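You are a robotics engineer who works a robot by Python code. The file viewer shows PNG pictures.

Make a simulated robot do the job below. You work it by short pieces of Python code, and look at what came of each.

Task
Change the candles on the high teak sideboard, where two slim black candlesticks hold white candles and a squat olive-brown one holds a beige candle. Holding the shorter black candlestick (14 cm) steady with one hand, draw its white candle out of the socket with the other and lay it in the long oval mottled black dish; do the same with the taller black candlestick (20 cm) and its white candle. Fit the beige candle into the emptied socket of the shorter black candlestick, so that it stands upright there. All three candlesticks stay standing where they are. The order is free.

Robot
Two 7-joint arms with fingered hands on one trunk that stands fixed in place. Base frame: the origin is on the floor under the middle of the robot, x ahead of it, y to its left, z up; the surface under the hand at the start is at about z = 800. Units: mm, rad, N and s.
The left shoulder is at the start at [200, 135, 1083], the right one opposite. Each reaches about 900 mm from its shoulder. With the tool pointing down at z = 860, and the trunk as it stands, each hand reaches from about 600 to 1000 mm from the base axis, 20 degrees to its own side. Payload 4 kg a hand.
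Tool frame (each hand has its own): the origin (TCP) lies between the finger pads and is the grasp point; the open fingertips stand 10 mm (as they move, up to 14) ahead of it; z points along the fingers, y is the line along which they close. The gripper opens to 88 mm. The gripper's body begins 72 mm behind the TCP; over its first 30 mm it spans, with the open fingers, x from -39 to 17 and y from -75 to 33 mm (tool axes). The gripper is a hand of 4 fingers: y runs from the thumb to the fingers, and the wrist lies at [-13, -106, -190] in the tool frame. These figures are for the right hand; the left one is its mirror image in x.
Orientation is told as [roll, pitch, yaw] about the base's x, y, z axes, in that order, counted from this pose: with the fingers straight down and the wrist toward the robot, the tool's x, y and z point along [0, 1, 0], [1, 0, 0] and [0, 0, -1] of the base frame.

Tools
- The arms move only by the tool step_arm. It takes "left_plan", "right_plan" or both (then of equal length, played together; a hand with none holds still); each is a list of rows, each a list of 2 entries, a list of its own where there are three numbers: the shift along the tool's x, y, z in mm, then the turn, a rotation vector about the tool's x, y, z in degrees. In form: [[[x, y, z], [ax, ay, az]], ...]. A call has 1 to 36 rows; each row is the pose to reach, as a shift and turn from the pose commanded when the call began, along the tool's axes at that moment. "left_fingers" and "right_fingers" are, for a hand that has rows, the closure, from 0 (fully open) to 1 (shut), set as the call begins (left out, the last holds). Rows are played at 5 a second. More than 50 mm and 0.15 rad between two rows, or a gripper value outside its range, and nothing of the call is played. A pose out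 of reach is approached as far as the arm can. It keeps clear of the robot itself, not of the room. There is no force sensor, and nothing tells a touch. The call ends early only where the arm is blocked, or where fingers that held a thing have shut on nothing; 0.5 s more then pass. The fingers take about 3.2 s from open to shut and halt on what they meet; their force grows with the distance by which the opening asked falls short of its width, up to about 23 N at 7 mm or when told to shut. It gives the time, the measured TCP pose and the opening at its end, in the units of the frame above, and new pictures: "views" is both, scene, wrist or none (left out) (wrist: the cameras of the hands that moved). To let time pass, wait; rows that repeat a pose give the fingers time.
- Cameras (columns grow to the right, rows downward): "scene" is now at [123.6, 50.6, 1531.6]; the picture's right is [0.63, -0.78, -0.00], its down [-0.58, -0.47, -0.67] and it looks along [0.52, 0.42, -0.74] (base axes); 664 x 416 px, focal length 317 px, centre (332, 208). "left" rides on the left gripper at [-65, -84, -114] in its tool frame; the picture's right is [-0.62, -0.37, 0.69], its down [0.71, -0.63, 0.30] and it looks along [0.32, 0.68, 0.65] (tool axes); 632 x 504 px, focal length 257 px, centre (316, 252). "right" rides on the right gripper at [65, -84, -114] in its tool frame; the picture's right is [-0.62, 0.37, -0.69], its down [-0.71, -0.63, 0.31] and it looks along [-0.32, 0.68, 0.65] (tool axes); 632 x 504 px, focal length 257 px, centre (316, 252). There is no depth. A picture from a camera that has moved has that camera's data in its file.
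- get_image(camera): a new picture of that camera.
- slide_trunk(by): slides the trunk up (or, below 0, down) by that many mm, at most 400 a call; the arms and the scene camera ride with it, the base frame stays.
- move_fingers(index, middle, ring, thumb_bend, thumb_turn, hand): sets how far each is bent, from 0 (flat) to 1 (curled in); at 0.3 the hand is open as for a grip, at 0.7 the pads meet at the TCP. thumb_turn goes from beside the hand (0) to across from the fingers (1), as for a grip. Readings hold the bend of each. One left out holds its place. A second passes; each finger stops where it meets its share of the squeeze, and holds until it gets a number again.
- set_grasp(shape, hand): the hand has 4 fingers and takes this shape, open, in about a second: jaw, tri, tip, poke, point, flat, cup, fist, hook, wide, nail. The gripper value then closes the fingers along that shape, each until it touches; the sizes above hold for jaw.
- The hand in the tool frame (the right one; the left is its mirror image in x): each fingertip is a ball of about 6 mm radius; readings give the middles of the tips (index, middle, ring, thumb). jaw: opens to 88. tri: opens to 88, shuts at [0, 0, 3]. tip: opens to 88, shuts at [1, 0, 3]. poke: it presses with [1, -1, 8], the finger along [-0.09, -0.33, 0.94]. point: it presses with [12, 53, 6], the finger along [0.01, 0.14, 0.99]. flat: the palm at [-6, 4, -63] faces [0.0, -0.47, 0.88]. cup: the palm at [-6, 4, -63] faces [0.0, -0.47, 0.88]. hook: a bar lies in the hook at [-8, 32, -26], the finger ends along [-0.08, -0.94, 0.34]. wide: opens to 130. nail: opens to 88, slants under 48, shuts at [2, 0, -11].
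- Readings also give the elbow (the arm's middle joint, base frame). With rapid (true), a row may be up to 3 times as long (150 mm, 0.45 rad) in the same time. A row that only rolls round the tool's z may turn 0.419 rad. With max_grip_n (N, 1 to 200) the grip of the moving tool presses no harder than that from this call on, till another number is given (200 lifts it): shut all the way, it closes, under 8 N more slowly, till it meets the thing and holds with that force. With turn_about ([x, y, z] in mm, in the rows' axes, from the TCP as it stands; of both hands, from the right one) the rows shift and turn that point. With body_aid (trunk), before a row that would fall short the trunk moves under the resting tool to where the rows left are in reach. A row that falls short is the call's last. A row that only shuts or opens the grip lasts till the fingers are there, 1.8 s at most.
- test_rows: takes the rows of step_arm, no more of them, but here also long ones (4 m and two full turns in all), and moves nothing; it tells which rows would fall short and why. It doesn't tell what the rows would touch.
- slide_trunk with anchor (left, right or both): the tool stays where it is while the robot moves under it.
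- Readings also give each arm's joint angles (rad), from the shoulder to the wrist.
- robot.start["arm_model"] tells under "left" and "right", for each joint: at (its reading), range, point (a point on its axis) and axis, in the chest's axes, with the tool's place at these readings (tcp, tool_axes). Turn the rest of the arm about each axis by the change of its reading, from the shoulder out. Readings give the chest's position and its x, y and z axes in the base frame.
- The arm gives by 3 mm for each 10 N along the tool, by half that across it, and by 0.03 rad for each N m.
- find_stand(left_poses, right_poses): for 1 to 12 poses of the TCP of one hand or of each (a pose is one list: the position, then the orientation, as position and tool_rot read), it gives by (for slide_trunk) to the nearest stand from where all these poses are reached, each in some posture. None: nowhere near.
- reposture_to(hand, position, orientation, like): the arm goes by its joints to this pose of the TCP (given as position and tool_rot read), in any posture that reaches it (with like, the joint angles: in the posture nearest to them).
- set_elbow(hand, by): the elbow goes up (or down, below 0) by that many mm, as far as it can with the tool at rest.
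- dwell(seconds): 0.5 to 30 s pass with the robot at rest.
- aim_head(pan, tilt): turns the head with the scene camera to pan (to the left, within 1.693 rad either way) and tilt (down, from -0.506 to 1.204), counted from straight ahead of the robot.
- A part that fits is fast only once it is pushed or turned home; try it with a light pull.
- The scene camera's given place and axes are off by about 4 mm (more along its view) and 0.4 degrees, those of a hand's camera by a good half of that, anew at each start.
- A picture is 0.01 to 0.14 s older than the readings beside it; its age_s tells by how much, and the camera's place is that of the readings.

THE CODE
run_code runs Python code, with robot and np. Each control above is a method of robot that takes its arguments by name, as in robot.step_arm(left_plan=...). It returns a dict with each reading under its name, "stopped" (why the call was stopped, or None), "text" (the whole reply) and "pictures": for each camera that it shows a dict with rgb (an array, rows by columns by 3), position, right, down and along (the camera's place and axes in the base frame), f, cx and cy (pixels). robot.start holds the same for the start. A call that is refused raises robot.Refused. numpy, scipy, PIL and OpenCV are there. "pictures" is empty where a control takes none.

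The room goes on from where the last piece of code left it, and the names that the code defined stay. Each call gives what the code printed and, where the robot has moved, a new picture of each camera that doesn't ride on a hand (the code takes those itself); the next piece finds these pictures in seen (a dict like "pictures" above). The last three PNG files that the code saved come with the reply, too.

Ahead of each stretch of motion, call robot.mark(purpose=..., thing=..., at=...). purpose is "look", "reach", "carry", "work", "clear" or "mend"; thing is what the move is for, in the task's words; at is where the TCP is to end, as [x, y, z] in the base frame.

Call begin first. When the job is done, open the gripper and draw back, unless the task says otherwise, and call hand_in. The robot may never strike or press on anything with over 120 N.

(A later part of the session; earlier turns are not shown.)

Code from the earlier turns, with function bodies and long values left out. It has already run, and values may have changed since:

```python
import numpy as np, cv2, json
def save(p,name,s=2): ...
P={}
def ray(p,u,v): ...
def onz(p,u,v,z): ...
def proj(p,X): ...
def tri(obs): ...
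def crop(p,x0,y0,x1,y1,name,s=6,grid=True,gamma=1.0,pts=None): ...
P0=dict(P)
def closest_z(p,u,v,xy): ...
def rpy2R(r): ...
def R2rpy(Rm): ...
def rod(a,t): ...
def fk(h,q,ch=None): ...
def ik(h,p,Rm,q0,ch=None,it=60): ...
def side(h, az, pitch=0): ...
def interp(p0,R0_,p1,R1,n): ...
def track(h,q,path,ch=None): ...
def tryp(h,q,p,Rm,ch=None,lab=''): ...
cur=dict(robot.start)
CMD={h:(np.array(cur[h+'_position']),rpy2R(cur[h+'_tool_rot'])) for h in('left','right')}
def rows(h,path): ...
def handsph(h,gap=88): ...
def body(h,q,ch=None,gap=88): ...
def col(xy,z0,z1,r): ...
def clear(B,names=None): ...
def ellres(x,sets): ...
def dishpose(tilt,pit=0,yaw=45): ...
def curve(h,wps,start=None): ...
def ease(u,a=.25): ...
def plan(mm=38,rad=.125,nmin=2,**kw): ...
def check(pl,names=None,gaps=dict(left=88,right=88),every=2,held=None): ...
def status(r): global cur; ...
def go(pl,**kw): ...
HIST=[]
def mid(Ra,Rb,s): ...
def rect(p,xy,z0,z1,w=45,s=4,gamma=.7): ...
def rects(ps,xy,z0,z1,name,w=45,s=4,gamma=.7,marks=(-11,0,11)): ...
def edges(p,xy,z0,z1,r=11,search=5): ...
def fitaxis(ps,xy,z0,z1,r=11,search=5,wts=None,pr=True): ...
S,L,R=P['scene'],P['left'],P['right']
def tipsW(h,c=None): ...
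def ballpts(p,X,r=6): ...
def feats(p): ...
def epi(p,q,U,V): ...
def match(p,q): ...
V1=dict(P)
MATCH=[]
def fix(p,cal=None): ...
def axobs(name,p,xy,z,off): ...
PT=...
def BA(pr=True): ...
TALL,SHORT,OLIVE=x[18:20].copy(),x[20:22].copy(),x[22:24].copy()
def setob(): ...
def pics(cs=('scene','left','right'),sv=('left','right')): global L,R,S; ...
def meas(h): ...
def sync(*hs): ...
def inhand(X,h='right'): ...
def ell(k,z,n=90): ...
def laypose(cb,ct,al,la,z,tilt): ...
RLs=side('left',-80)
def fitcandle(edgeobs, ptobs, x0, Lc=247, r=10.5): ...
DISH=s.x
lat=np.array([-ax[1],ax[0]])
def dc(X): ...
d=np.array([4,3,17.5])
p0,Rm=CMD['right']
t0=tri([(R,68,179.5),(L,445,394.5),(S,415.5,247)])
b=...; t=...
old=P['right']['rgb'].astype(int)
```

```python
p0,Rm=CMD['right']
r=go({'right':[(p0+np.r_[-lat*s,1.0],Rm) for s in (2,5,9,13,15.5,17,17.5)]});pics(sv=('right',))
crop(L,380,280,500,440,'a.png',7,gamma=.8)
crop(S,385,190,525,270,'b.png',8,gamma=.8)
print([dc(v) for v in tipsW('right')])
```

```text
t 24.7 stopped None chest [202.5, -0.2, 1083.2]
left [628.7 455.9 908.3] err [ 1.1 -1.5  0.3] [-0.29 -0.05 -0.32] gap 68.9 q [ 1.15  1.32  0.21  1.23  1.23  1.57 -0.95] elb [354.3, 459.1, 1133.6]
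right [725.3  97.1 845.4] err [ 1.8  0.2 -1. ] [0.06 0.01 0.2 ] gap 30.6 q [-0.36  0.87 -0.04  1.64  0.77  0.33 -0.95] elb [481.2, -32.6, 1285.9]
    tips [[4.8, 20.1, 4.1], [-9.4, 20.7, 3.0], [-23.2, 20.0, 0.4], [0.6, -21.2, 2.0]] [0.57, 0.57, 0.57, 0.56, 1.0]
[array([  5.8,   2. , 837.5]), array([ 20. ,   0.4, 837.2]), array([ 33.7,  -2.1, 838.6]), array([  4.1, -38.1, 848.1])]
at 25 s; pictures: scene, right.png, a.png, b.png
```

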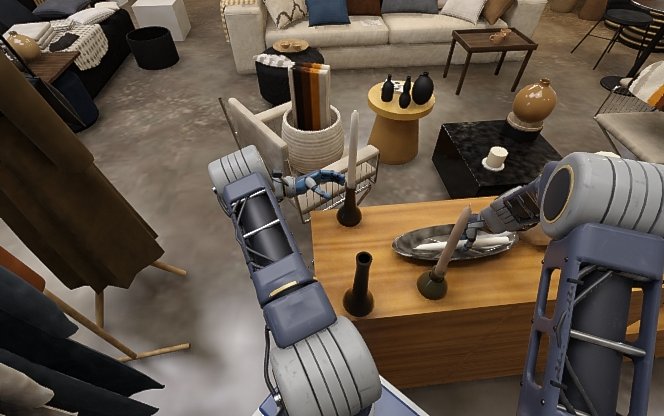

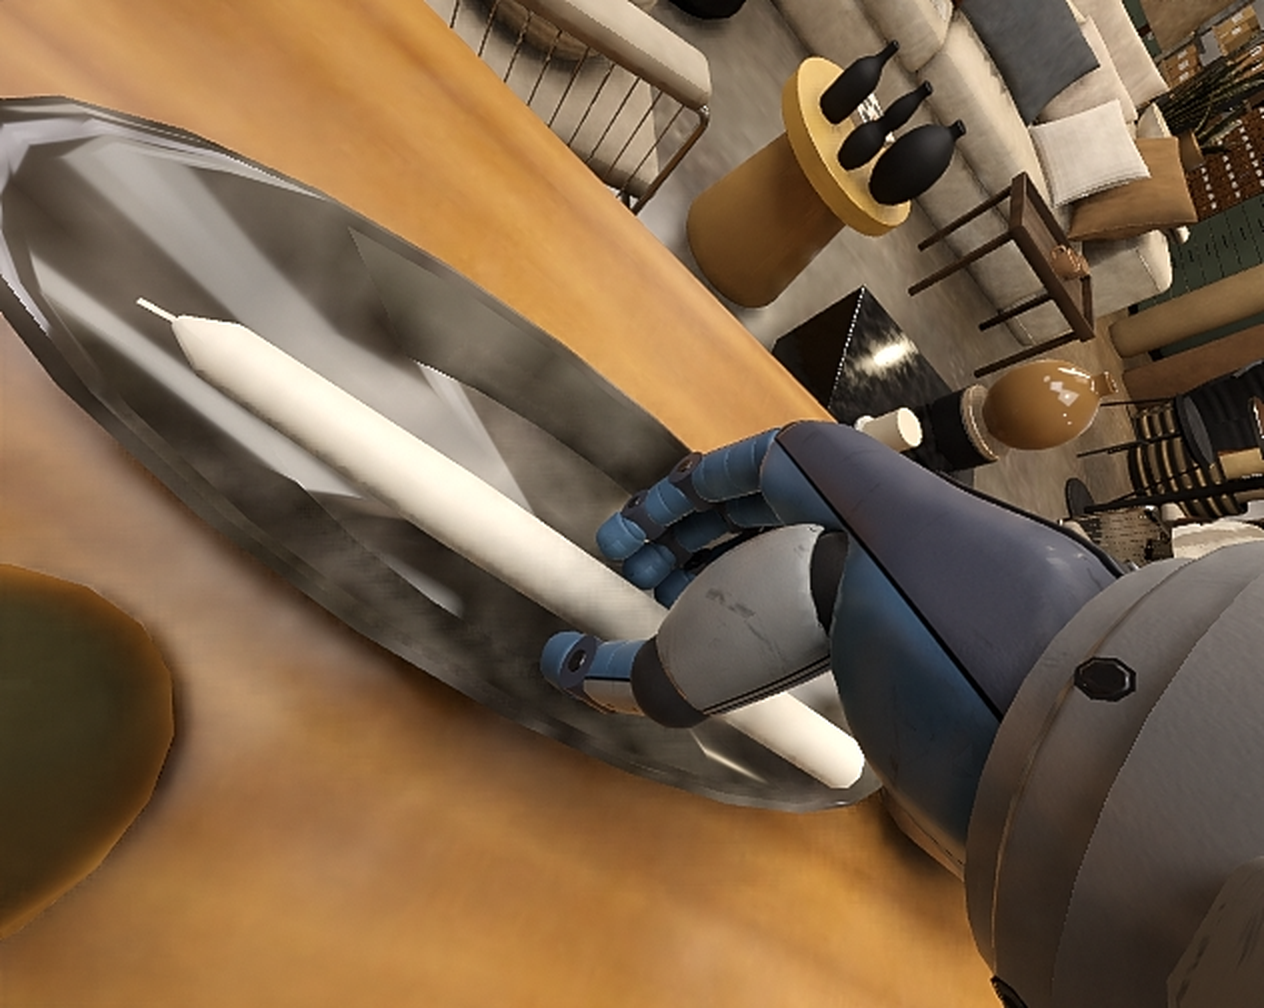

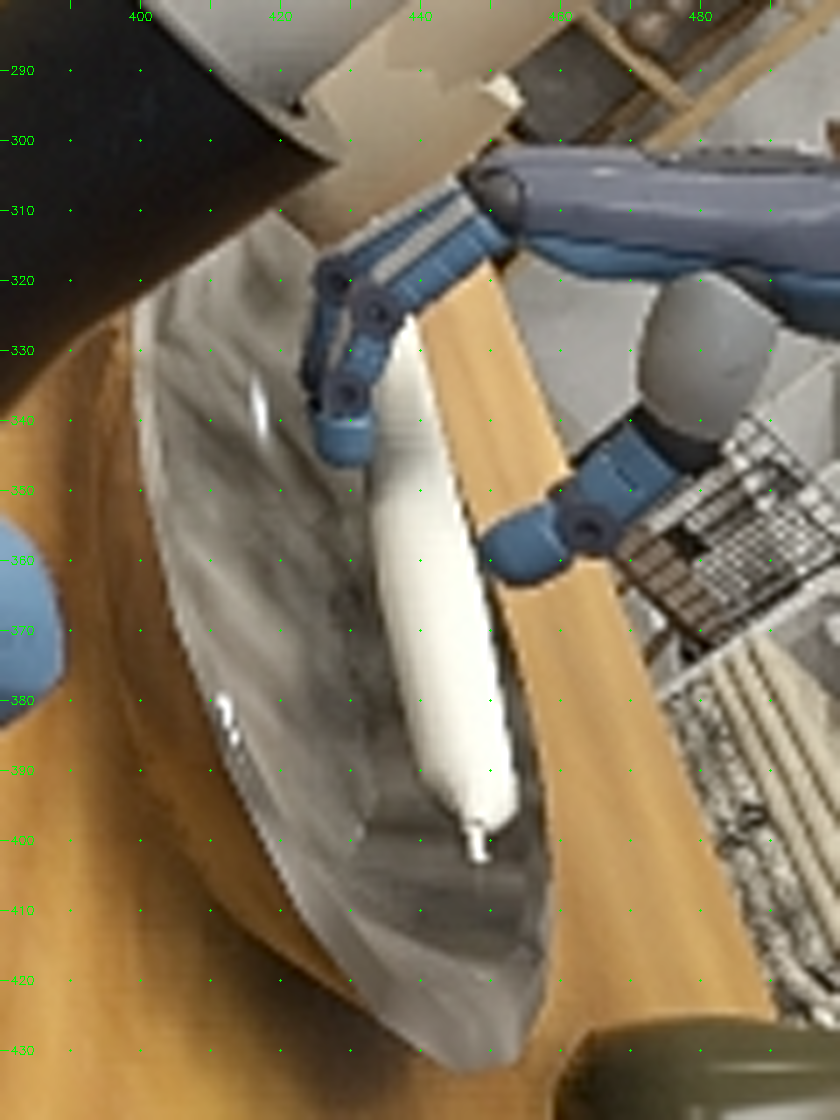

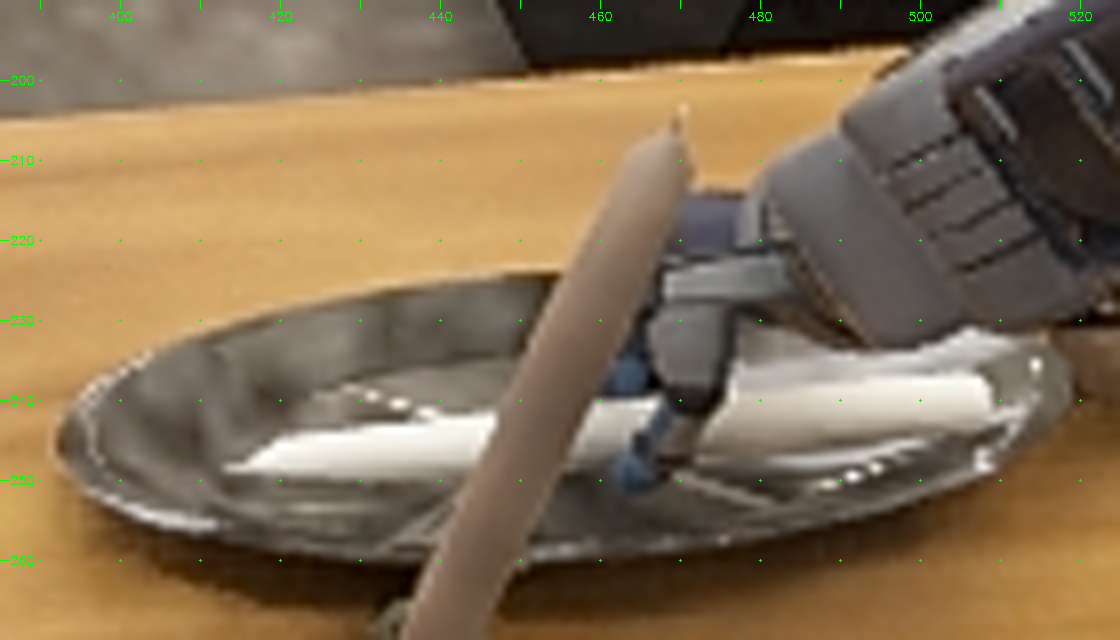

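```python
print(dc(onz(R,87,160,841)),dc(onz(S,508.5,240.3,841)))
SHORT=np.array([636.7,407.5]);setob()
sync('right','left')
RRs=side('right',88)
gRs=np.r_[SHORT,1050]+RRs[:,1]*2.5
preRs=gRs-RRs[:,2]*45+[0,0,12]
q0=np.array(cur['right_joint angles']);pr0,Rr0=CMD['right']
q1=track('right',q0,interp(pr0,Rr0,pr0+[8,25,190],Rr0,8))[-1][0]
qg,e=ik('right',preRs,RRs,[-0.58,0.85,0.3,1.85,0,-1.,1.25]);print(q1,qg,e)
for s in np.linspace(0,1,9):
    q=q1+(qg-q1)*s;p,Rm,pts,_=fk('right',q)
    print(q,p.round(),R2rpy(Rm),clear(body('right',q,gap=60),['tall','beige','shortc']))
print()
pl=plan(right=[(pr0+[2,2,35],Rr0),((735,150,1050),mid(Rr0,RRs,.2)),((665,300,1130),mid(Rr0,RRs,.7)),(preRs,RRs)])
check(pl,names=['tall','beige','shortc'],gaps=dict(left=70,right=60),every=1)
```

```text
[-117.   -18.9  841. ] [135.2 -18.2 841. ]
[-0.59  0.63 -0.33  1.45  0.57  0.76 -0.59] [-0.49  0.79  0.35  1.92 -0.16 -1.08  1.39] 2.022802637493073e-07
[-0.59  0.63 -0.33  1.45  0.57  0.76 -0.59] [ 733.  122. 1035.] [0.09 0.22 0.63] {'tall': (261, 27), 'beige': (71, 27), 'shortc': (244, 27)}
[-0.57  0.65 -0.24  1.51  0.48  0.53 -0.34] [ 748.  140. 1008.] [0.09 0.14 0.44] {'tall': (241, 27), 'beige': (72, 27), 'shortc': (216, 27)}
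[-0.56  0.67 -0.16  1.57  0.39  0.3  -0.09] [758. 164. 988.] [0.15 0.03 0.28] {'tall': (227, 27), 'beige': (54, 30), 'shortc': (190, 27)}
[-0.55  0.69 -0.07  1.63  0.29  0.07  0.15] [762. 194. 977.] [ 0.27 -0.07  0.16] {'tall': (216, 27), 'beige': (21, 30), 'shortc': (165, 27)}
[-0.54  0.71  0.01  1.69  0.2  -0.16  0.4 ] [758. 230. 975.] [ 0.46 -0.15  0.05] {'tall': (187, 26), 'beige': (-7, 30), 'shortc': (143, 27)}
[-0.53  0.73  0.1   1.74  0.11 -0.39  0.65] [744. 269. 983.] [ 0.69 -0.19 -0.04] {'tall': (151, 26), 'beige': (-27, 30), 'shortc': (126, 27)}
[-0.52  0.75  0.18  1.8   0.02 -0.62  0.9 ] [ 719.  307. 1001.] [ 0.97 -0.17 -0.09] {'tall': (116, 26), 'beige': (-22, 30), 'shortc': (87, 12)}
[-0.5   0.77  0.27  1.86 -0.07 -0.85  1.15] [ 682.  340. 1028.] [ 1.26 -0.1  -0.1 ] {'tall': (81, 26), 'beige': (-4, 31), 'shortc': (44, 12)}
[-0.49  0.79  0.35  1.92 -0.16 -1.08  1.39] [ 638.  362. 1062.] [ 1.57  0.   -0.03] {'tall': (48, 26), 'beige': (17, 31), 'shortc': (36, 12)}

rows 25
0 r [725.  97. 848.] [-0.37  0.87 -0.05  1.63  0.77  0.33 -0.94] {'beige': (32, 27)} LR 201 low 829
1 r [726.  97. 856.] [-0.38  0.86 -0.06  1.63  0.76  0.35 -0.93] {'beige': (32, 27)} LR 201 low 837
2 r [727.  98. 869.] [-0.4   0.83 -0.09  1.63  0.75  0.38 -0.91] {'beige': (33, 27)} LR 200 low 850
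3 r [728. 100. 887.] [-0.42  0.8  -0.12  1.62  0.73  0.42 -0.87] {'beige': (34, 27)} LR 199 low 868
4 r [729. 103. 912.] [-0.44  0.76 -0.15  1.61  0.72  0.47 -0.83] {'beige': (36, 27)} LR 199 low 893
5 r [731. 109. 944.] [-0.45  0.72 -0.17  1.59  0.72  0.53 -0.78] {'beige': (39, 27)} LR 200 low 924
6 r [732. 119. 979.] [-0.45  0.67 -0.18  1.56  0.73  0.6  -0.73] {'beige': (44, 27)} LR 202 low 959
7 r [ 734.  130. 1012.] [-0.44  0.64 -0.17  1.54  0.76  0.65 -0.69] {} LR 204 low 991
8 r [ 735.  142. 1038.] [-0.43  0.61 -0.16  1.51  0.8   0.68 -0.65] {} LR 206 low 1017
9 r [ 735.  155. 1056.] [-0.42  0.59 -0.13  1.51  0.85  0.69 -0.62] {} LR 208 low 1035
10 r [ 730.  171. 1072.] [-0.41  0.57 -0.1   1.52  0.92  0.68 -0.61] {} LR 209 low 1050
11 r [ 722.  191. 1087.] [-0.4   0.55 -0.05  1.56  1.02  0.64 -0.62] {} LR 210 low 1064
12 r [ 712.  212. 1100.] [-0.38  0.52  0.01  1.61  1.14  0.59 -0.65] {} LR 212 low 1076
13 r [ 700.  234. 1112.] [-0.35  0.5   0.09  1.66  1.32  0.53 -0.73] {} LR 213 low 1087
14 r [ 688.  256. 1121.] [-0.32  0.48  0.18  1.72  1.55  0.47 -0.87] {} LR 214 low 1089
15 r [ 676.  277. 1127.] [-0.31  0.48  0.25  1.78  1.86  0.45 -1.09] {'beige': (51, 25)} LR 214 low 1089
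16 r [ 667.  295. 1130.] [-0.35  0.49  0.25  1.83  2.17  0.49 -1.29] {'beige': (32, 26)} LR 212 low 1089
17 r [ 660.  311. 1128.] [-0.41  0.51  0.22  1.87  2.41  0.58 -1.43] {'beige': (12, 26)} LR 208 low 1088
18 r [ 654.  326. 1118.] [-0.48  0.54  0.2   1.9   2.62  0.69 -1.54] {'beige': (-7, 26)} LR 203 low 1086
19 r [ 648.  338. 1105.] [-0.52  0.6   0.19  1.93  2.76  0.81 -1.6 ] {'beige': (-12, 26), 'shortc': (56, 12)} LR 192 low 1073
20 r [ 644.  347. 1091.] [-0.6   0.65  0.14  1.93  2.83  0.92 -1.59] {'beige': (0, 26), 'shortc': (48, 12)} LR 172 low 1047
21 r [ 641.  354. 1079.] [-0.64  0.7   0.12  1.94  2.83  1.01 -1.59] {'beige': (10, 26), 'shortc': (30, 0)} LR 153 low 1025
22 r [ 639.  359. 1070.] [-0.57  0.74  0.23  1.93  2.83  1.05 -1.66] {'tall': (59, 26), 'beige': (17, 31), 'shortc': (18, 0)} LR 142 low 1009
23 r [ 638.  362. 1064.] [-0.43  0.8   0.43  1.93  2.83  1.07 -1.81] {'tall': (50, 26), 'beige': (13, 31), 'shortc': (13, 0)} LR 139 low 999
24 r [ 638.  362. 1062.] [-0.3   0.87  0.61  1.93  2.83  1.06 -1.95] {'tall': (47, 26), 'beige': (4, 32), 'shortc': (14, 0)} LR 140 low 995
every row is in reach
right fingertips at the last pose, as now bent (base frame): [[658.0, 364.0, 1068.0], [658.0, 364.0, 1054.0], [659.0, 362.0, 1040.0], [617.0, 365.0, 1063.0]]
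at 25 s; pictures: scene
```

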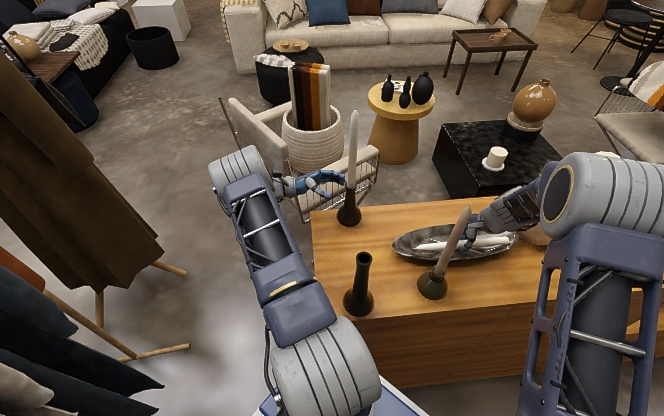

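```python
RRs=side('right',84,3)
gRs=np.r_[SHORT,1052]+RRs[:,1]*2.5
preRs=gRs-RRs[:,2]*40+[0,0,20]
def evalp(pl,h='right',names=('tall','beige','shortc'),gap=60,held=None):
    q=np.array(cur[h+'_joint angles']);m={n:999 for n in names};dq=0;q6=[]
    for p,Rm in pl[h]:
        q2,e=ik(h,p,Rm,q);dq=max(dq,np.abs(q2-q).max());q=q2;B=body(h,q,gap=gap)
        if held is not None: B=np.vstack([B,[np.r_[p+Rm@(held[0]+(held[1]-held[0])*t),11] for t in np.linspace(0,1,25)]])
        for k,v in clear(B,names).items(): m[k]=min(m[k],v[0])
    return m,q,round(dq,2)
for w2 in [(720,290,1115),(700,300,1125)]:
  for rp in [(.7,-.15,-.05),(.75,-.1,-.15),(.75,0,-.2),(.75,-.1,0)]:
    pl=plan(right=[(pr0+[2,2,35],Rr0),((738,160,1030),rpy2R([.2,.1,.35])),(w2,rpy2R(rp)),(preRs,RRs)])
    print(w2,rp,len(pl['right']),*evalp(pl))
```

```text
(720, 290, 1115) (0.7, -0.15, -0.05) 28 {'tall': 45, 'beige': 2, 'shortc': 27} [-0.07  1.05  1.04  1.93  0.01 -1.02  0.69] 0.33
(720, 290, 1115) (0.75, -0.1, -0.15) 28 {'tall': 45, 'beige': 15, 'shortc': 27} [-0.18  0.92  0.85  1.93  0.   -1.02  0.89] 0.32
(720, 290, 1115) (0.75, 0, -0.2) 28 {'tall': 45, 'beige': 18, 'shortc': 27} [-0.21  0.89  0.81  1.93  0.   -1.02  0.94] 0.42
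(720, 290, 1115) (0.75, -0.1, 0) 26 {'tall': 45, 'beige': -11, 'shortc': 28} [ 0.02  1.25  1.26  1.93  0.01 -1.03  0.41] 0.54
(700, 300, 1125) (0.7, -0.15, -0.05) 28 {'tall': 45, 'beige': 10, 'shortc': 27} [-0.14  0.96  0.92  1.93  0.   -1.02  0.83] 0.34
(700, 300, 1125) (0.75, -0.1, -0.15) 28 {'tall': 45, 'beige': 23, 'shortc': 28} [-0.27  0.85  0.72  1.93 -0.   -1.02  1.02] 0.33
(700, 300, 1125) (0.75, 0, -0.2) 28 {'tall': 45, 'beige': 26, 'shortc': 28} [-0.3   0.83  0.67  1.93 -0.   -1.02  1.06] 0.4
(700, 300, 1125) (0.75, -0.1, 0) 26 {'tall': 45, 'beige': -6, 'shortc': 28} [-0.01  1.16  1.17  1.93  0.01 -1.02  0.53] 0.54
at 25 s; pictures: none, as the robot has not moved
```

```python
import time
def mk(v): return plan(mm=40,rad=.135,nmin=20,right=[(pr0+[2,2,35],Rr0),(v[:3],rpy2R(v[3:6])),(v[6:9],rpy2R(v[9:12])),(preRs,RRs)])
def cost(v):
    pl=mk(v);m,q,dq=evalp(pl)
    return max(0,45-m['beige'])+max(0,25-m['shortc'])+60*dq+len(pl['right'])*1.5+40*abs(q[2]-.25)+(100 if q[5]>0 else 0),(len(pl['right']),m,q,dq)
v=np.array([738,160,1030,.15,0,.3,700,300,1125,.75,-.1,-.25]);c,info=cost(v);rng=np.random.default_rng(0);t0=time.time()
sg=np.array([15,15,15,.08,.08,.08]*2)
while time.time()-t0<25:
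    v2=v+sg*rng.normal(size=12)*(rng.random(12)<.4);c2,i2=cost(v2)
    if c2<c:v,c,info=v2,c2,i2
print(v,c,info)
pl=mk(v);check(pl,names=['tall','beige','shortc','vase'],gaps=dict(left=70,right=60),every=1)
```

```text
[ 772.28  161.84 1051.3     0.25   -0.01    0.19  692.35  308.09 1098.39    0.83   -0.18   -0.3 ] 62.27939697054563 (26, {'tall': 45, 'beige': 32, 'shortc': 26}, array([-0.61,  0.72,  0.25,  1.93, -0.01, -1.02,  1.38]), np.float64(0.17))
rows 26
0 r [725.  97. 848.] [-0.37  0.87 -0.05  1.63  0.77  0.33 -0.94] {'beige': (32, 27)} LR 201 low 829
1 r [726.  97. 856.] [-0.38  0.86 -0.06  1.63  0.76  0.35 -0.93] {'beige': (32, 27)} LR 201 low 837
2 r [726.  98. 869.] [-0.4   0.83 -0.09  1.63  0.75  0.38 -0.91] {'beige': (33, 27)} LR 200 low 850
3 r [728. 100. 887.] [-0.42  0.8  -0.12  1.62  0.73  0.42 -0.87] {'beige': (35, 27)} LR 199 low 868
4 r [732. 104. 912.] [-0.45  0.77 -0.16  1.61  0.72  0.46 -0.81] {'beige': (38, 27)} LR 198 low 893
5 r [740. 111. 944.] [-0.5   0.73 -0.22  1.58  0.71  0.49 -0.72] {'beige': (46, 27)} LR 197 low 926
6 r [752. 122. 980.] [-0.55  0.69 -0.28  1.55  0.71  0.5  -0.59] {'beige': (59, 27)} LR 195 low 963
7 r [ 763.  136. 1014.] [-0.62  0.66 -0.35  1.53  0.72  0.49 -0.45] {} LR 191 low 998
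8 r [ 770.  151. 1039.] [-0.68  0.64 -0.41  1.51  0.73  0.46 -0.32] {} LR 188 low 1024
9 r [ 772.  166. 1055.] [-0.74  0.62 -0.45  1.52  0.74  0.41 -0.22] {} LR 185 low 1040
10 r [ 766.  187. 1066.] [-0.81  0.6  -0.48  1.57  0.78  0.32 -0.13] {} LR 182 low 1052
11 r [ 755.  211. 1076.] [-0.91  0.58 -0.51  1.63  0.82  0.2  -0.03] {} LR 178 low 1062
12 r [ 740.  238. 1085.] [-1.01  0.56 -0.54  1.68  0.88  0.07  0.07] {} LR 173 low 1070
13 r [ 723.  264. 1092.] [-1.08  0.55 -0.53  1.72  0.95 -0.07  0.14] {} LR 169 low 1076
14 r [ 707.  288. 1096.] [-1.08  0.54 -0.44  1.76  0.97 -0.21  0.21] {} LR 170 low 1079
15 r [ 694.  306. 1098.] [-1.02  0.52 -0.3   1.79  0.9  -0.33  0.34] {} LR 173 low 1079
16 r [ 684.  319. 1098.] [-0.95  0.52 -0.17  1.82  0.76 -0.42  0.51] {'shortc': (59, 12)} LR 162 low 1077
17 r [ 674.  331. 1097.] [-0.89  0.53 -0.07  1.84  0.63 -0.51  0.68] {'shortc': (46, 12)} LR 151 low 1074
18 r [ 665.  342. 1095.] [-0.83  0.55  0.02  1.87  0.51 -0.6   0.84] {'shortc': (35, 12)} LR 142 low 1070
19 r [ 656.  351. 1092.] [-0.77  0.58  0.09  1.9   0.39 -0.7   0.99] {'shortc': (29, 12)} LR 137 low 1064
20 r [ 649.  358. 1088.] [-0.73  0.61  0.15  1.91  0.28 -0.79  1.12] {'shortc': (26, 12)} LR 136 low 1059
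21 r [ 644.  363. 1084.] [-0.69  0.64  0.19  1.93  0.18 -0.87  1.21] {'beige': (58, 26), 'shortc': (27, 12)} LR 138 low 1052
22 r [ 640.  365. 1080.] [-0.66  0.68  0.22  1.93  0.1  -0.94  1.29] {'tall': (55, 26), 'beige': (52, 30), 'shortc': (29, 12)} LR 143 low 1038
23 r [ 637.  367. 1077.] [-0.64  0.7   0.24  1.93  0.04 -0.99  1.34] {'tall': (49, 26), 'beige': (47, 30), 'shortc': (30, 12)} LR 146 low 1028
24 r [ 636.  367. 1075.] [-0.62  0.72  0.25  1.93  0.01 -1.02  1.37] {'tall': (46, 26), 'beige': (44, 31), 'shortc': (31, 12)} LR 149 low 1021
25 r [ 635.  368. 1074.] [-0.62  0.72  0.25  1.93 -0.01 -1.03  1.38] {'tall': (45, 26), 'beige': (42, 31), 'shortc': (32, 12)} LR 149 low 1019
every row is in reach
right fingertips at the last pose, as now bent (base frame): [[656.0, 368.0, 1080.0], [656.0, 367.0, 1066.0], [657.0, 365.0, 1052.0], [615.0, 371.0, 1075.0]]
at 25 s; pictures: scene
```

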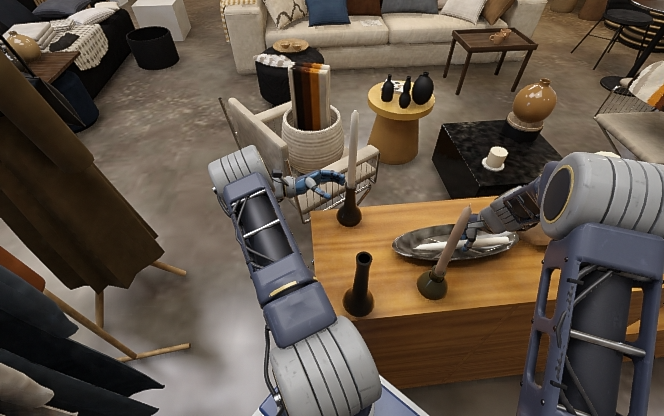

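```python
keep=cur['right_joint angles'];worst=99
for d in (-.2,-.1,.1,.2):
    q=np.array(keep);q[2]+=d;q[0]+=d*.8;q,_=ik('right',pr0,Rr0,q);cur['right_joint angles']=q
    m,qq,dq=evalp({'right':pl['right']});print(d,m,qq,dq);worst=min(worst,m['beige'])
cur['right_joint angles']=keep
if worst>20:
    robot.mark(purpose='reach',thing='white candle of the shorter black candlestick',at=[float(a) for a in gRs.round()])
    r=go(pl,right_fingers=.3);pics(sv=('left','right'))
    rects([S,L,R],SHORT,880,1180,'a.png',s=4)
    for z in (950,1000,1070): fitaxis([S,L,R],SHORT,z,z+35,r=10.5,search=3,wts=[.4,1,1])
```

```text
-0.2 {'tall': 45, 'beige': 32, 'shortc': 26} [-0.59  0.73  0.29  1.93 -0.01 -1.02  1.35] 0.18
-0.1 {'tall': 45, 'beige': 32, 'shortc': 26} [-0.6   0.72  0.27  1.93 -0.01 -1.02  1.37] 0.18
0.1 {'tall': 45, 'beige': 32, 'shortc': 26} [-0.63  0.72  0.23  1.93 -0.01 -1.03  1.39] 0.17
0.2 {'tall': 45, 'beige': 32, 'shortc': 26} [-0.64  0.72  0.22  1.93 -0.01 -1.03  1.4 ] 0.16
t 30.2 stopped None chest [202.4, -0.0, 1083.2]
left [628.7 456.  908.2] err [ 0.   0.1 -0.1] [0. 0. 0.] gap 68.9 q [ 1.15  1.32  0.21  1.23  1.23  1.57 -0.95] elb [354.3, 459.1, 1133.6]
right [ 635.4  366.3 1075.9] err [ 0.4 -1.2  1.8] [-0.09 -0.11 -0.3 ] gap 60.0 q [-0.62  0.71  0.24  1.94 -0.   -1.02  1.38] elb [409.7, 24.9, 1332.2]
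n [ 0.57 -0.82] dist 627.0
n [-0.81 -0.59] dist 182.0
n [ 0.81 -0.58] dist 173.0
z 950 985 xy [635.69 410.15] offs [ 0.75 -0.95 -2.95] res [ 3.5  -0.2  -0.59] widths [21.  20.8 21. ]
z 1000 1035 xy [636.84 408.57] offs [ 1.85 -0.9  -0.95] res [ 2.65 -0.15 -0.45] widths [23.2 20.9 25. ]
z 1070 1105 xy [635.68 410.05] offs [ 1.15 -0.9  -2.95] res [ 3.82 -0.22 -0.64] widths [17.6 20.9 21. ]
at 30 s; pictures: scene, left.png, right.png, a.png
```

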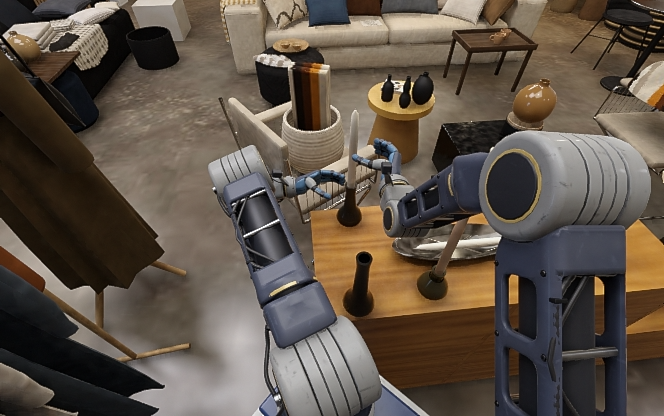

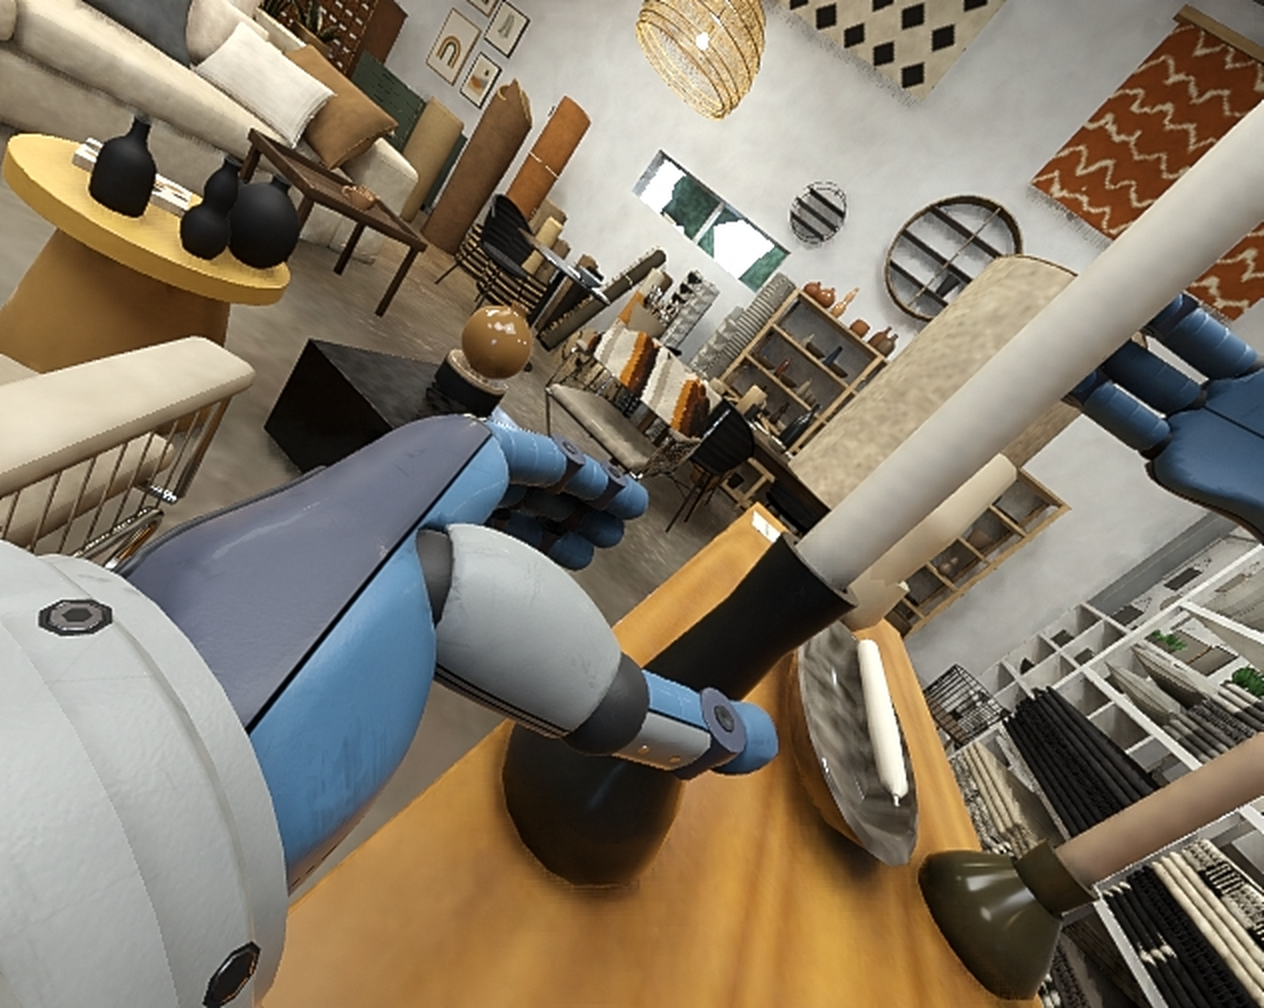

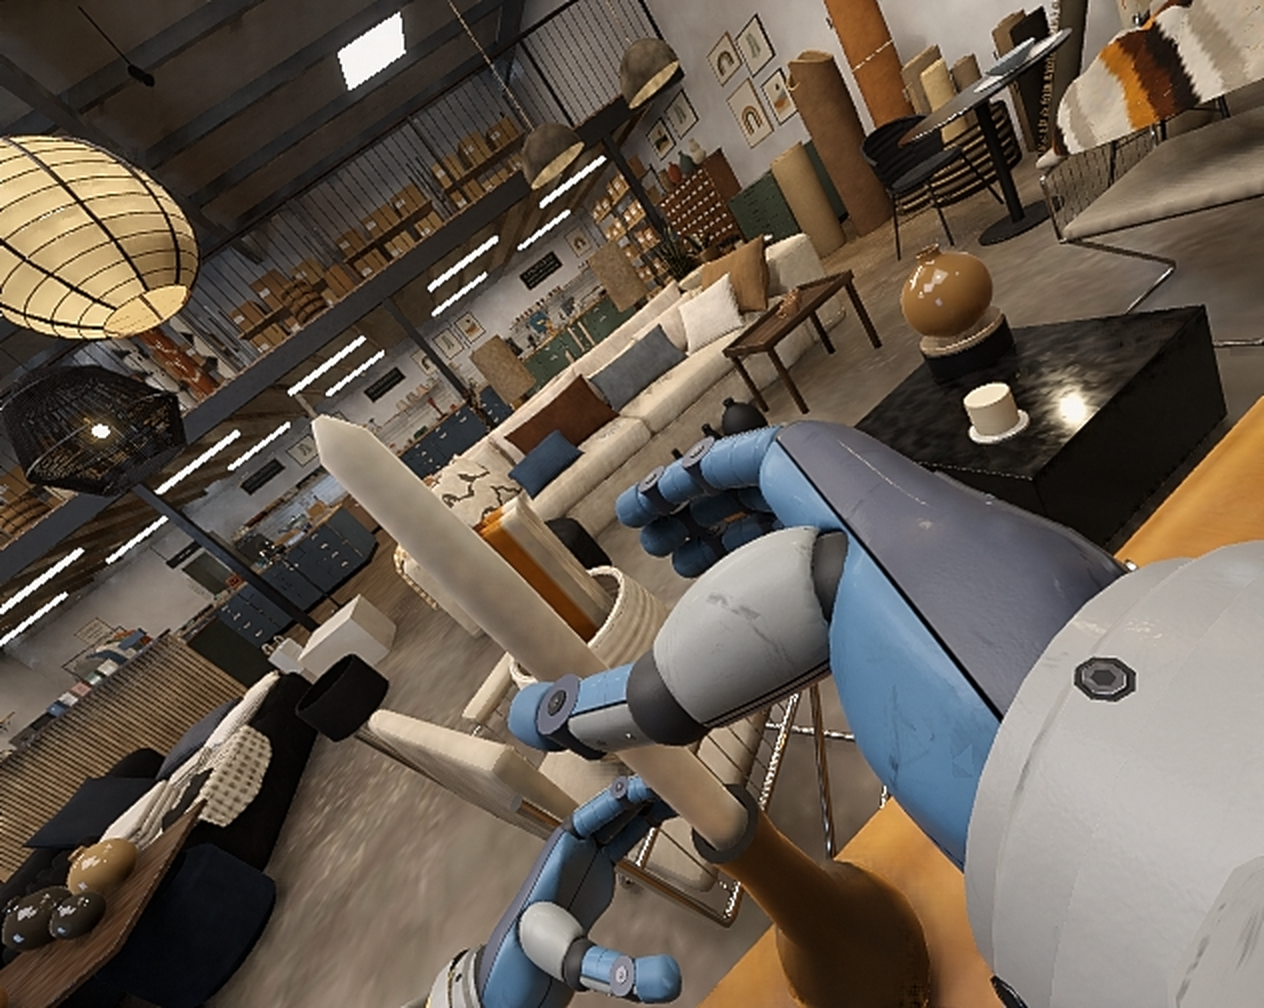

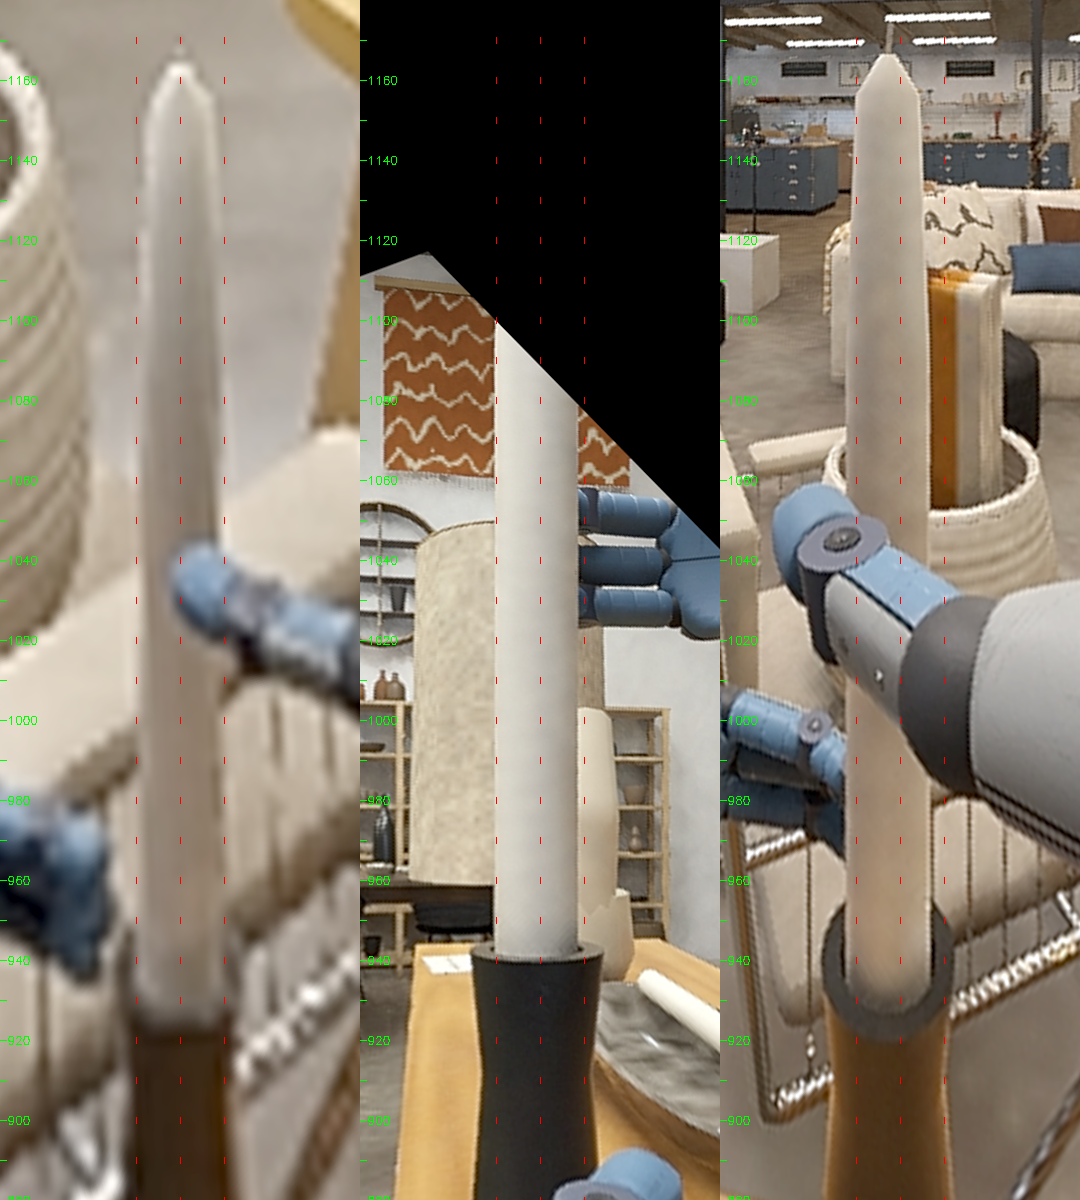

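```python
V2=HIST[1];V3=dict(P)
def addax(nm,p,xy,z0,z1):
    n,o,w=edges(fix(p),xy,z0,z1,10.5,3.5);print(nm,p['cam'],round(o,2),round(w,1))
    AX.append((nm,p,axobs(nm,fix(p),np.array(xy,float),(z0+z1)/2,o)[2]))
addax('T',V2['left'],TALL,1005,1060);addax('T',V2['right'],TALL,1085,1140)
addax('S',V3['left'],SHORT,950,1000);addax('S',V3['right'],(635,409),1070,1105)
views=[V1['scene'],P0['left'],P0['right'],V1['left'],V1['right'],V2['left'],V2['right'],V3['left'],V3['right']]
for i in range(9):
    for j in range(max(i+1,5),9):
        U,V=match(views[i],views[j])
        if len(U)>=10:MATCH.append((views[i],views[j],U,V));print(i,j,len(U),end=' | ')
PT+=[('S',1163.5,V3['right'],np.array([317,420.])/2),('S',940,V3['right'],np.array([724.5,824.])/2),('S',940,V3['left'],np.array([820,569.])/2),('T',1000,V2['left'],np.array([749,508.])/2),('T',1223.5,V2['right'],np.array([246,205.])/2)]
print();x=BA()
```

```text
T left 1.0 25.3
T right -1.6 20.5
S left -0.95 20.8
S right -0.8 20.9
0 6 17 | 0 8 16 | 1 8 64 | 2 5 16 | 2 7 12 | 3 5 171 | 3 7 29 | 4 6 187 | 4 7 12 | 4 8 32 | 5 7 17 | 6 8 35 | 7 8 10 | 
[[-4.68  0.46 -6.02  0.1  -0.16  0.05]
 [-1.56 -0.57  1.85  0.08 -0.05  0.2 ]
 [ 0.85  0.76 -2.58 -0.03 -0.16 -0.16]]
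[431.68 221.75 635.62 408.99 581.4  105.2    0.28  -0.18   0.82]
[1.11 1.67 2.65 0.07 0.06 0.05 0.68 0.66 0.68 0.04 0.06 0.04 0.66 0.68 0.4  0.05 0.04 0.04 0.82 0.62 0.97 0.37 0.83 0.41 0.58 0.81 0.51]
[-1.56  0.15 -1.2   0.34 -0.54  0.16 -0.78 -0.28  0.92  0.38 -0.26  0.98  0.43  0.38 -1.29 -0.14 -0.81 -0.79  0.14 -0.06  0.41 -0.07 -0.09 -1.45 -1.12 -1.66
 -0.56  0.32  0.9  -0.72 -2.32  1.58  2.22  1.09  0.44 -0.11 -0.98 -0.07 -0.19 -1.14 -0.06  0.35  0.24 -0.05 -0.22  0.46 -0.14  1.31 -2.32 -0.27 -2.28 -0.06
 -1.13 -0.52 -0.1   0.48  1.79 -0.42 -0.53 -2.34  0.02  1.04  1.13  2.18  1.54 -0.14 -0.35 -0.83  0.14 -0.45 -0.77  0.   -0.47 -0.62 -0.07 -1.16 -0.91  0.6
 -1.46 -1.28  0.83]
at 30 s; pictures: none, as the robot has not moved
```

```python
AX.pop(-4)
n_,o,w=edges(fix(V2['left']),x[18:20],1065,1120,10.4,1.5);print(o,w)
AX.append(('T',V2['left'],axobs('T',fix(V2['left']),x[18:20],1090,o)[2]))
x=BA()
TALL,SHORT,OLIVE=x[18:20].copy(),x[20:22].copy(),x[22:24].copy();setob()
S,L,R=[fix(P[c]) for c in('scene','left','right')]
for z in (950,1070): fitaxis([S,L,R],SHORT,z,z+35,r=10.5,search=3,wts=[.2,1,1])
```

```text
-0.7000000000000011 20.9
[[-4.81  0.31 -5.91  0.12 -0.15  0.05]
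 [-1.42 -0.59  2.04  0.09 -0.08  0.19]
 [ 0.92  0.56 -2.43 -0.01 -0.16 -0.15]]
[432.05 222.18 635.83 408.92 581.6  105.31   0.37  -0.19   0.91]
[1.11 1.67 2.65 0.07 0.06 0.05 0.68 0.66 0.68 0.04 0.06 0.04 0.66 0.68 0.39 0.05 0.04 0.04 0.82 0.62 0.97 0.37 0.83 0.41 0.58 0.81 0.51]
[-1.6   0.1  -1.18  0.39 -0.5   0.16 -0.71 -0.29  1.02  0.47 -0.38  0.96  0.46  0.28 -1.22 -0.06 -0.82 -0.76  0.19 -0.06  0.45 -0.26 -0.74 -1.12 -0.92 -1.57
 -0.53  0.43  0.86 -0.97  1.85  2.1   0.99  0.55  0.49 -0.15 -1.14  0.01 -0.29 -1.03 -0.05  0.37  0.25  0.02 -0.21  0.41 -0.28  1.15 -2.33 -0.31 -1.97 -0.25
 -1.16 -0.84 -0.16  0.38  1.57 -0.51 -0.49 -2.21  0.02  0.91  0.35  1.6   1.86 -0.24 -0.31 -1.09  0.27 -0.4  -1.03  0.15 -0.43 -0.88  0.11 -1.22 -1.12  0.85
 -1.52 -1.5   1.06]
z 950 985 xy [636.19 410.07] offs [ 1.45 -1.   -0.45] res [ 2.19 -0.03 -0.09] widths [21.  20.5 21.2]
z 1070 1105 xy [636.1  410.02] offs [ 1.5 -0.9 -0.5] res [ 2.25 -0.03 -0.1 ] widths [18.1 20.7 21.1]
at 30 s; pictures: none, as the robot has not moved
```

```python
SHORT=np.array([636.0,409.6]);setob();sync('left','right')
gLs=np.r_[SHORT,915]+RLs[:,2]*.5+RLs[:,1]*2
gRs=np.r_[SHORT,1050]+RRs[:,1]*2.3
pl=plan(mm=14,left=[(gLs,RLs)],right=[(gRs,RRs)])
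print(evalp(pl))
r=go(pl,left_fingers=.42,right_fingers=.5)
sync('left')
r=go({'left':[(gLs,RLs)]*6},left_fingers=1,max_grip_n=13);pics(sv=('left',))
rects([S,L,R],SHORT,880,1180,'a.png',s=4)
for z in (950,1070): fitaxis([S,L,R],SHORT,z,z+25,r=10.5,search=3,wts=[.2,1,1])
```

```text
({'tall': 28, 'beige': 45, 'shortc': 14}, array([-0.68,  0.83,  0.24,  1.8 ,  0.05, -1.  ,  1.34]), np.float64(0.04))
t 31.7 stopped None chest [202.4, -0.0, 1083.2]
left [639.3 410.3 914.6] err [ 1.2  0.8 -0.4] [ 0.4  -0.04  0.26] gap 49.5 q [ 1.13  1.24  0.24  1.43  1.26  1.48 -1.06] elb [357.7, 447.4, 1166.6]
    tips [[-4.8, 30.4, 3.2], [9.0, 31.1, 3.1], [22.6, 31.7, -0.1], [-0.1, -31.6, 1.8]] [0.47, 0.47, 0.47, 0.48, 1.0]
right [ 637.4  411.7 1049.1] err [-0.9  2.3 -0.9] [ 0.22  0.15 -0.19] gap 43.7 q [-0.68  0.83  0.25  1.8   0.05 -1.01  1.33] elb [419.9, 56.5, 1298.3]
    tips [[4.9, 28.5, 3.2], [-9.1, 27.9, 3.1], [-23.8, 27.6, 0.0], [0.1, -28.7, 3.4]] [0.5, 0.5, 0.5, 0.5, 1.0]
t 33.4 stopped None chest [202.4, -0.0, 1083.2]
left [637.3 410.4 916.5] err [-0.8  0.9  1.5] [-0.18 -0.38 -0.2 ] gap 28.1 q [ 1.13  1.25  0.24  1.42  1.26  1.49 -1.06] elb [361.3, 449.1, 1165.1]
    tips [[-4.4, 18.3, 2.6], [8.8, 15.6, 3.0], [22.9, 15.7, -0.4], [0.5, -22.4, 1.8]] [0.58, 0.61, 0.61, 0.55, 1.0]
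right [ 637.7  411.7 1049.1] err [-0.6  2.3 -0.9] [ 0.22  0.15 -0.19] gap 43.7 q [-0.68  0.83  0.25  1.8   0.05 -1.01  1.33] elb [422.9, 55.2, 1301.2]
    tips [[4.9, 28.5, 3.2], [-9.1, 27.9, 3.1], [-23.8, 27.6, 0.0], [0.1, -28.7, 3.4]] [0.5, 0.5, 0.5, 0.5, 1.0]
n [ 0.57 -0.82] dist 629.0
n [-0.7  -0.71] dist 139.0
n [ 0.73 -0.68] dist 138.0
z 950 975 xy [636.4  407.95] offs [0.85 0.9  1.45] res [-0.74  0.01  0.03] widths [23.8 20.7 20.8]
z 1070 1095 xy [636.35 407.78] offs [1.7  1.05 1.5 ] res [ 0. -0. -0.] widths [19.7 20.6 20.7]
at 33 s; pictures: scene, left.png, a.png
```

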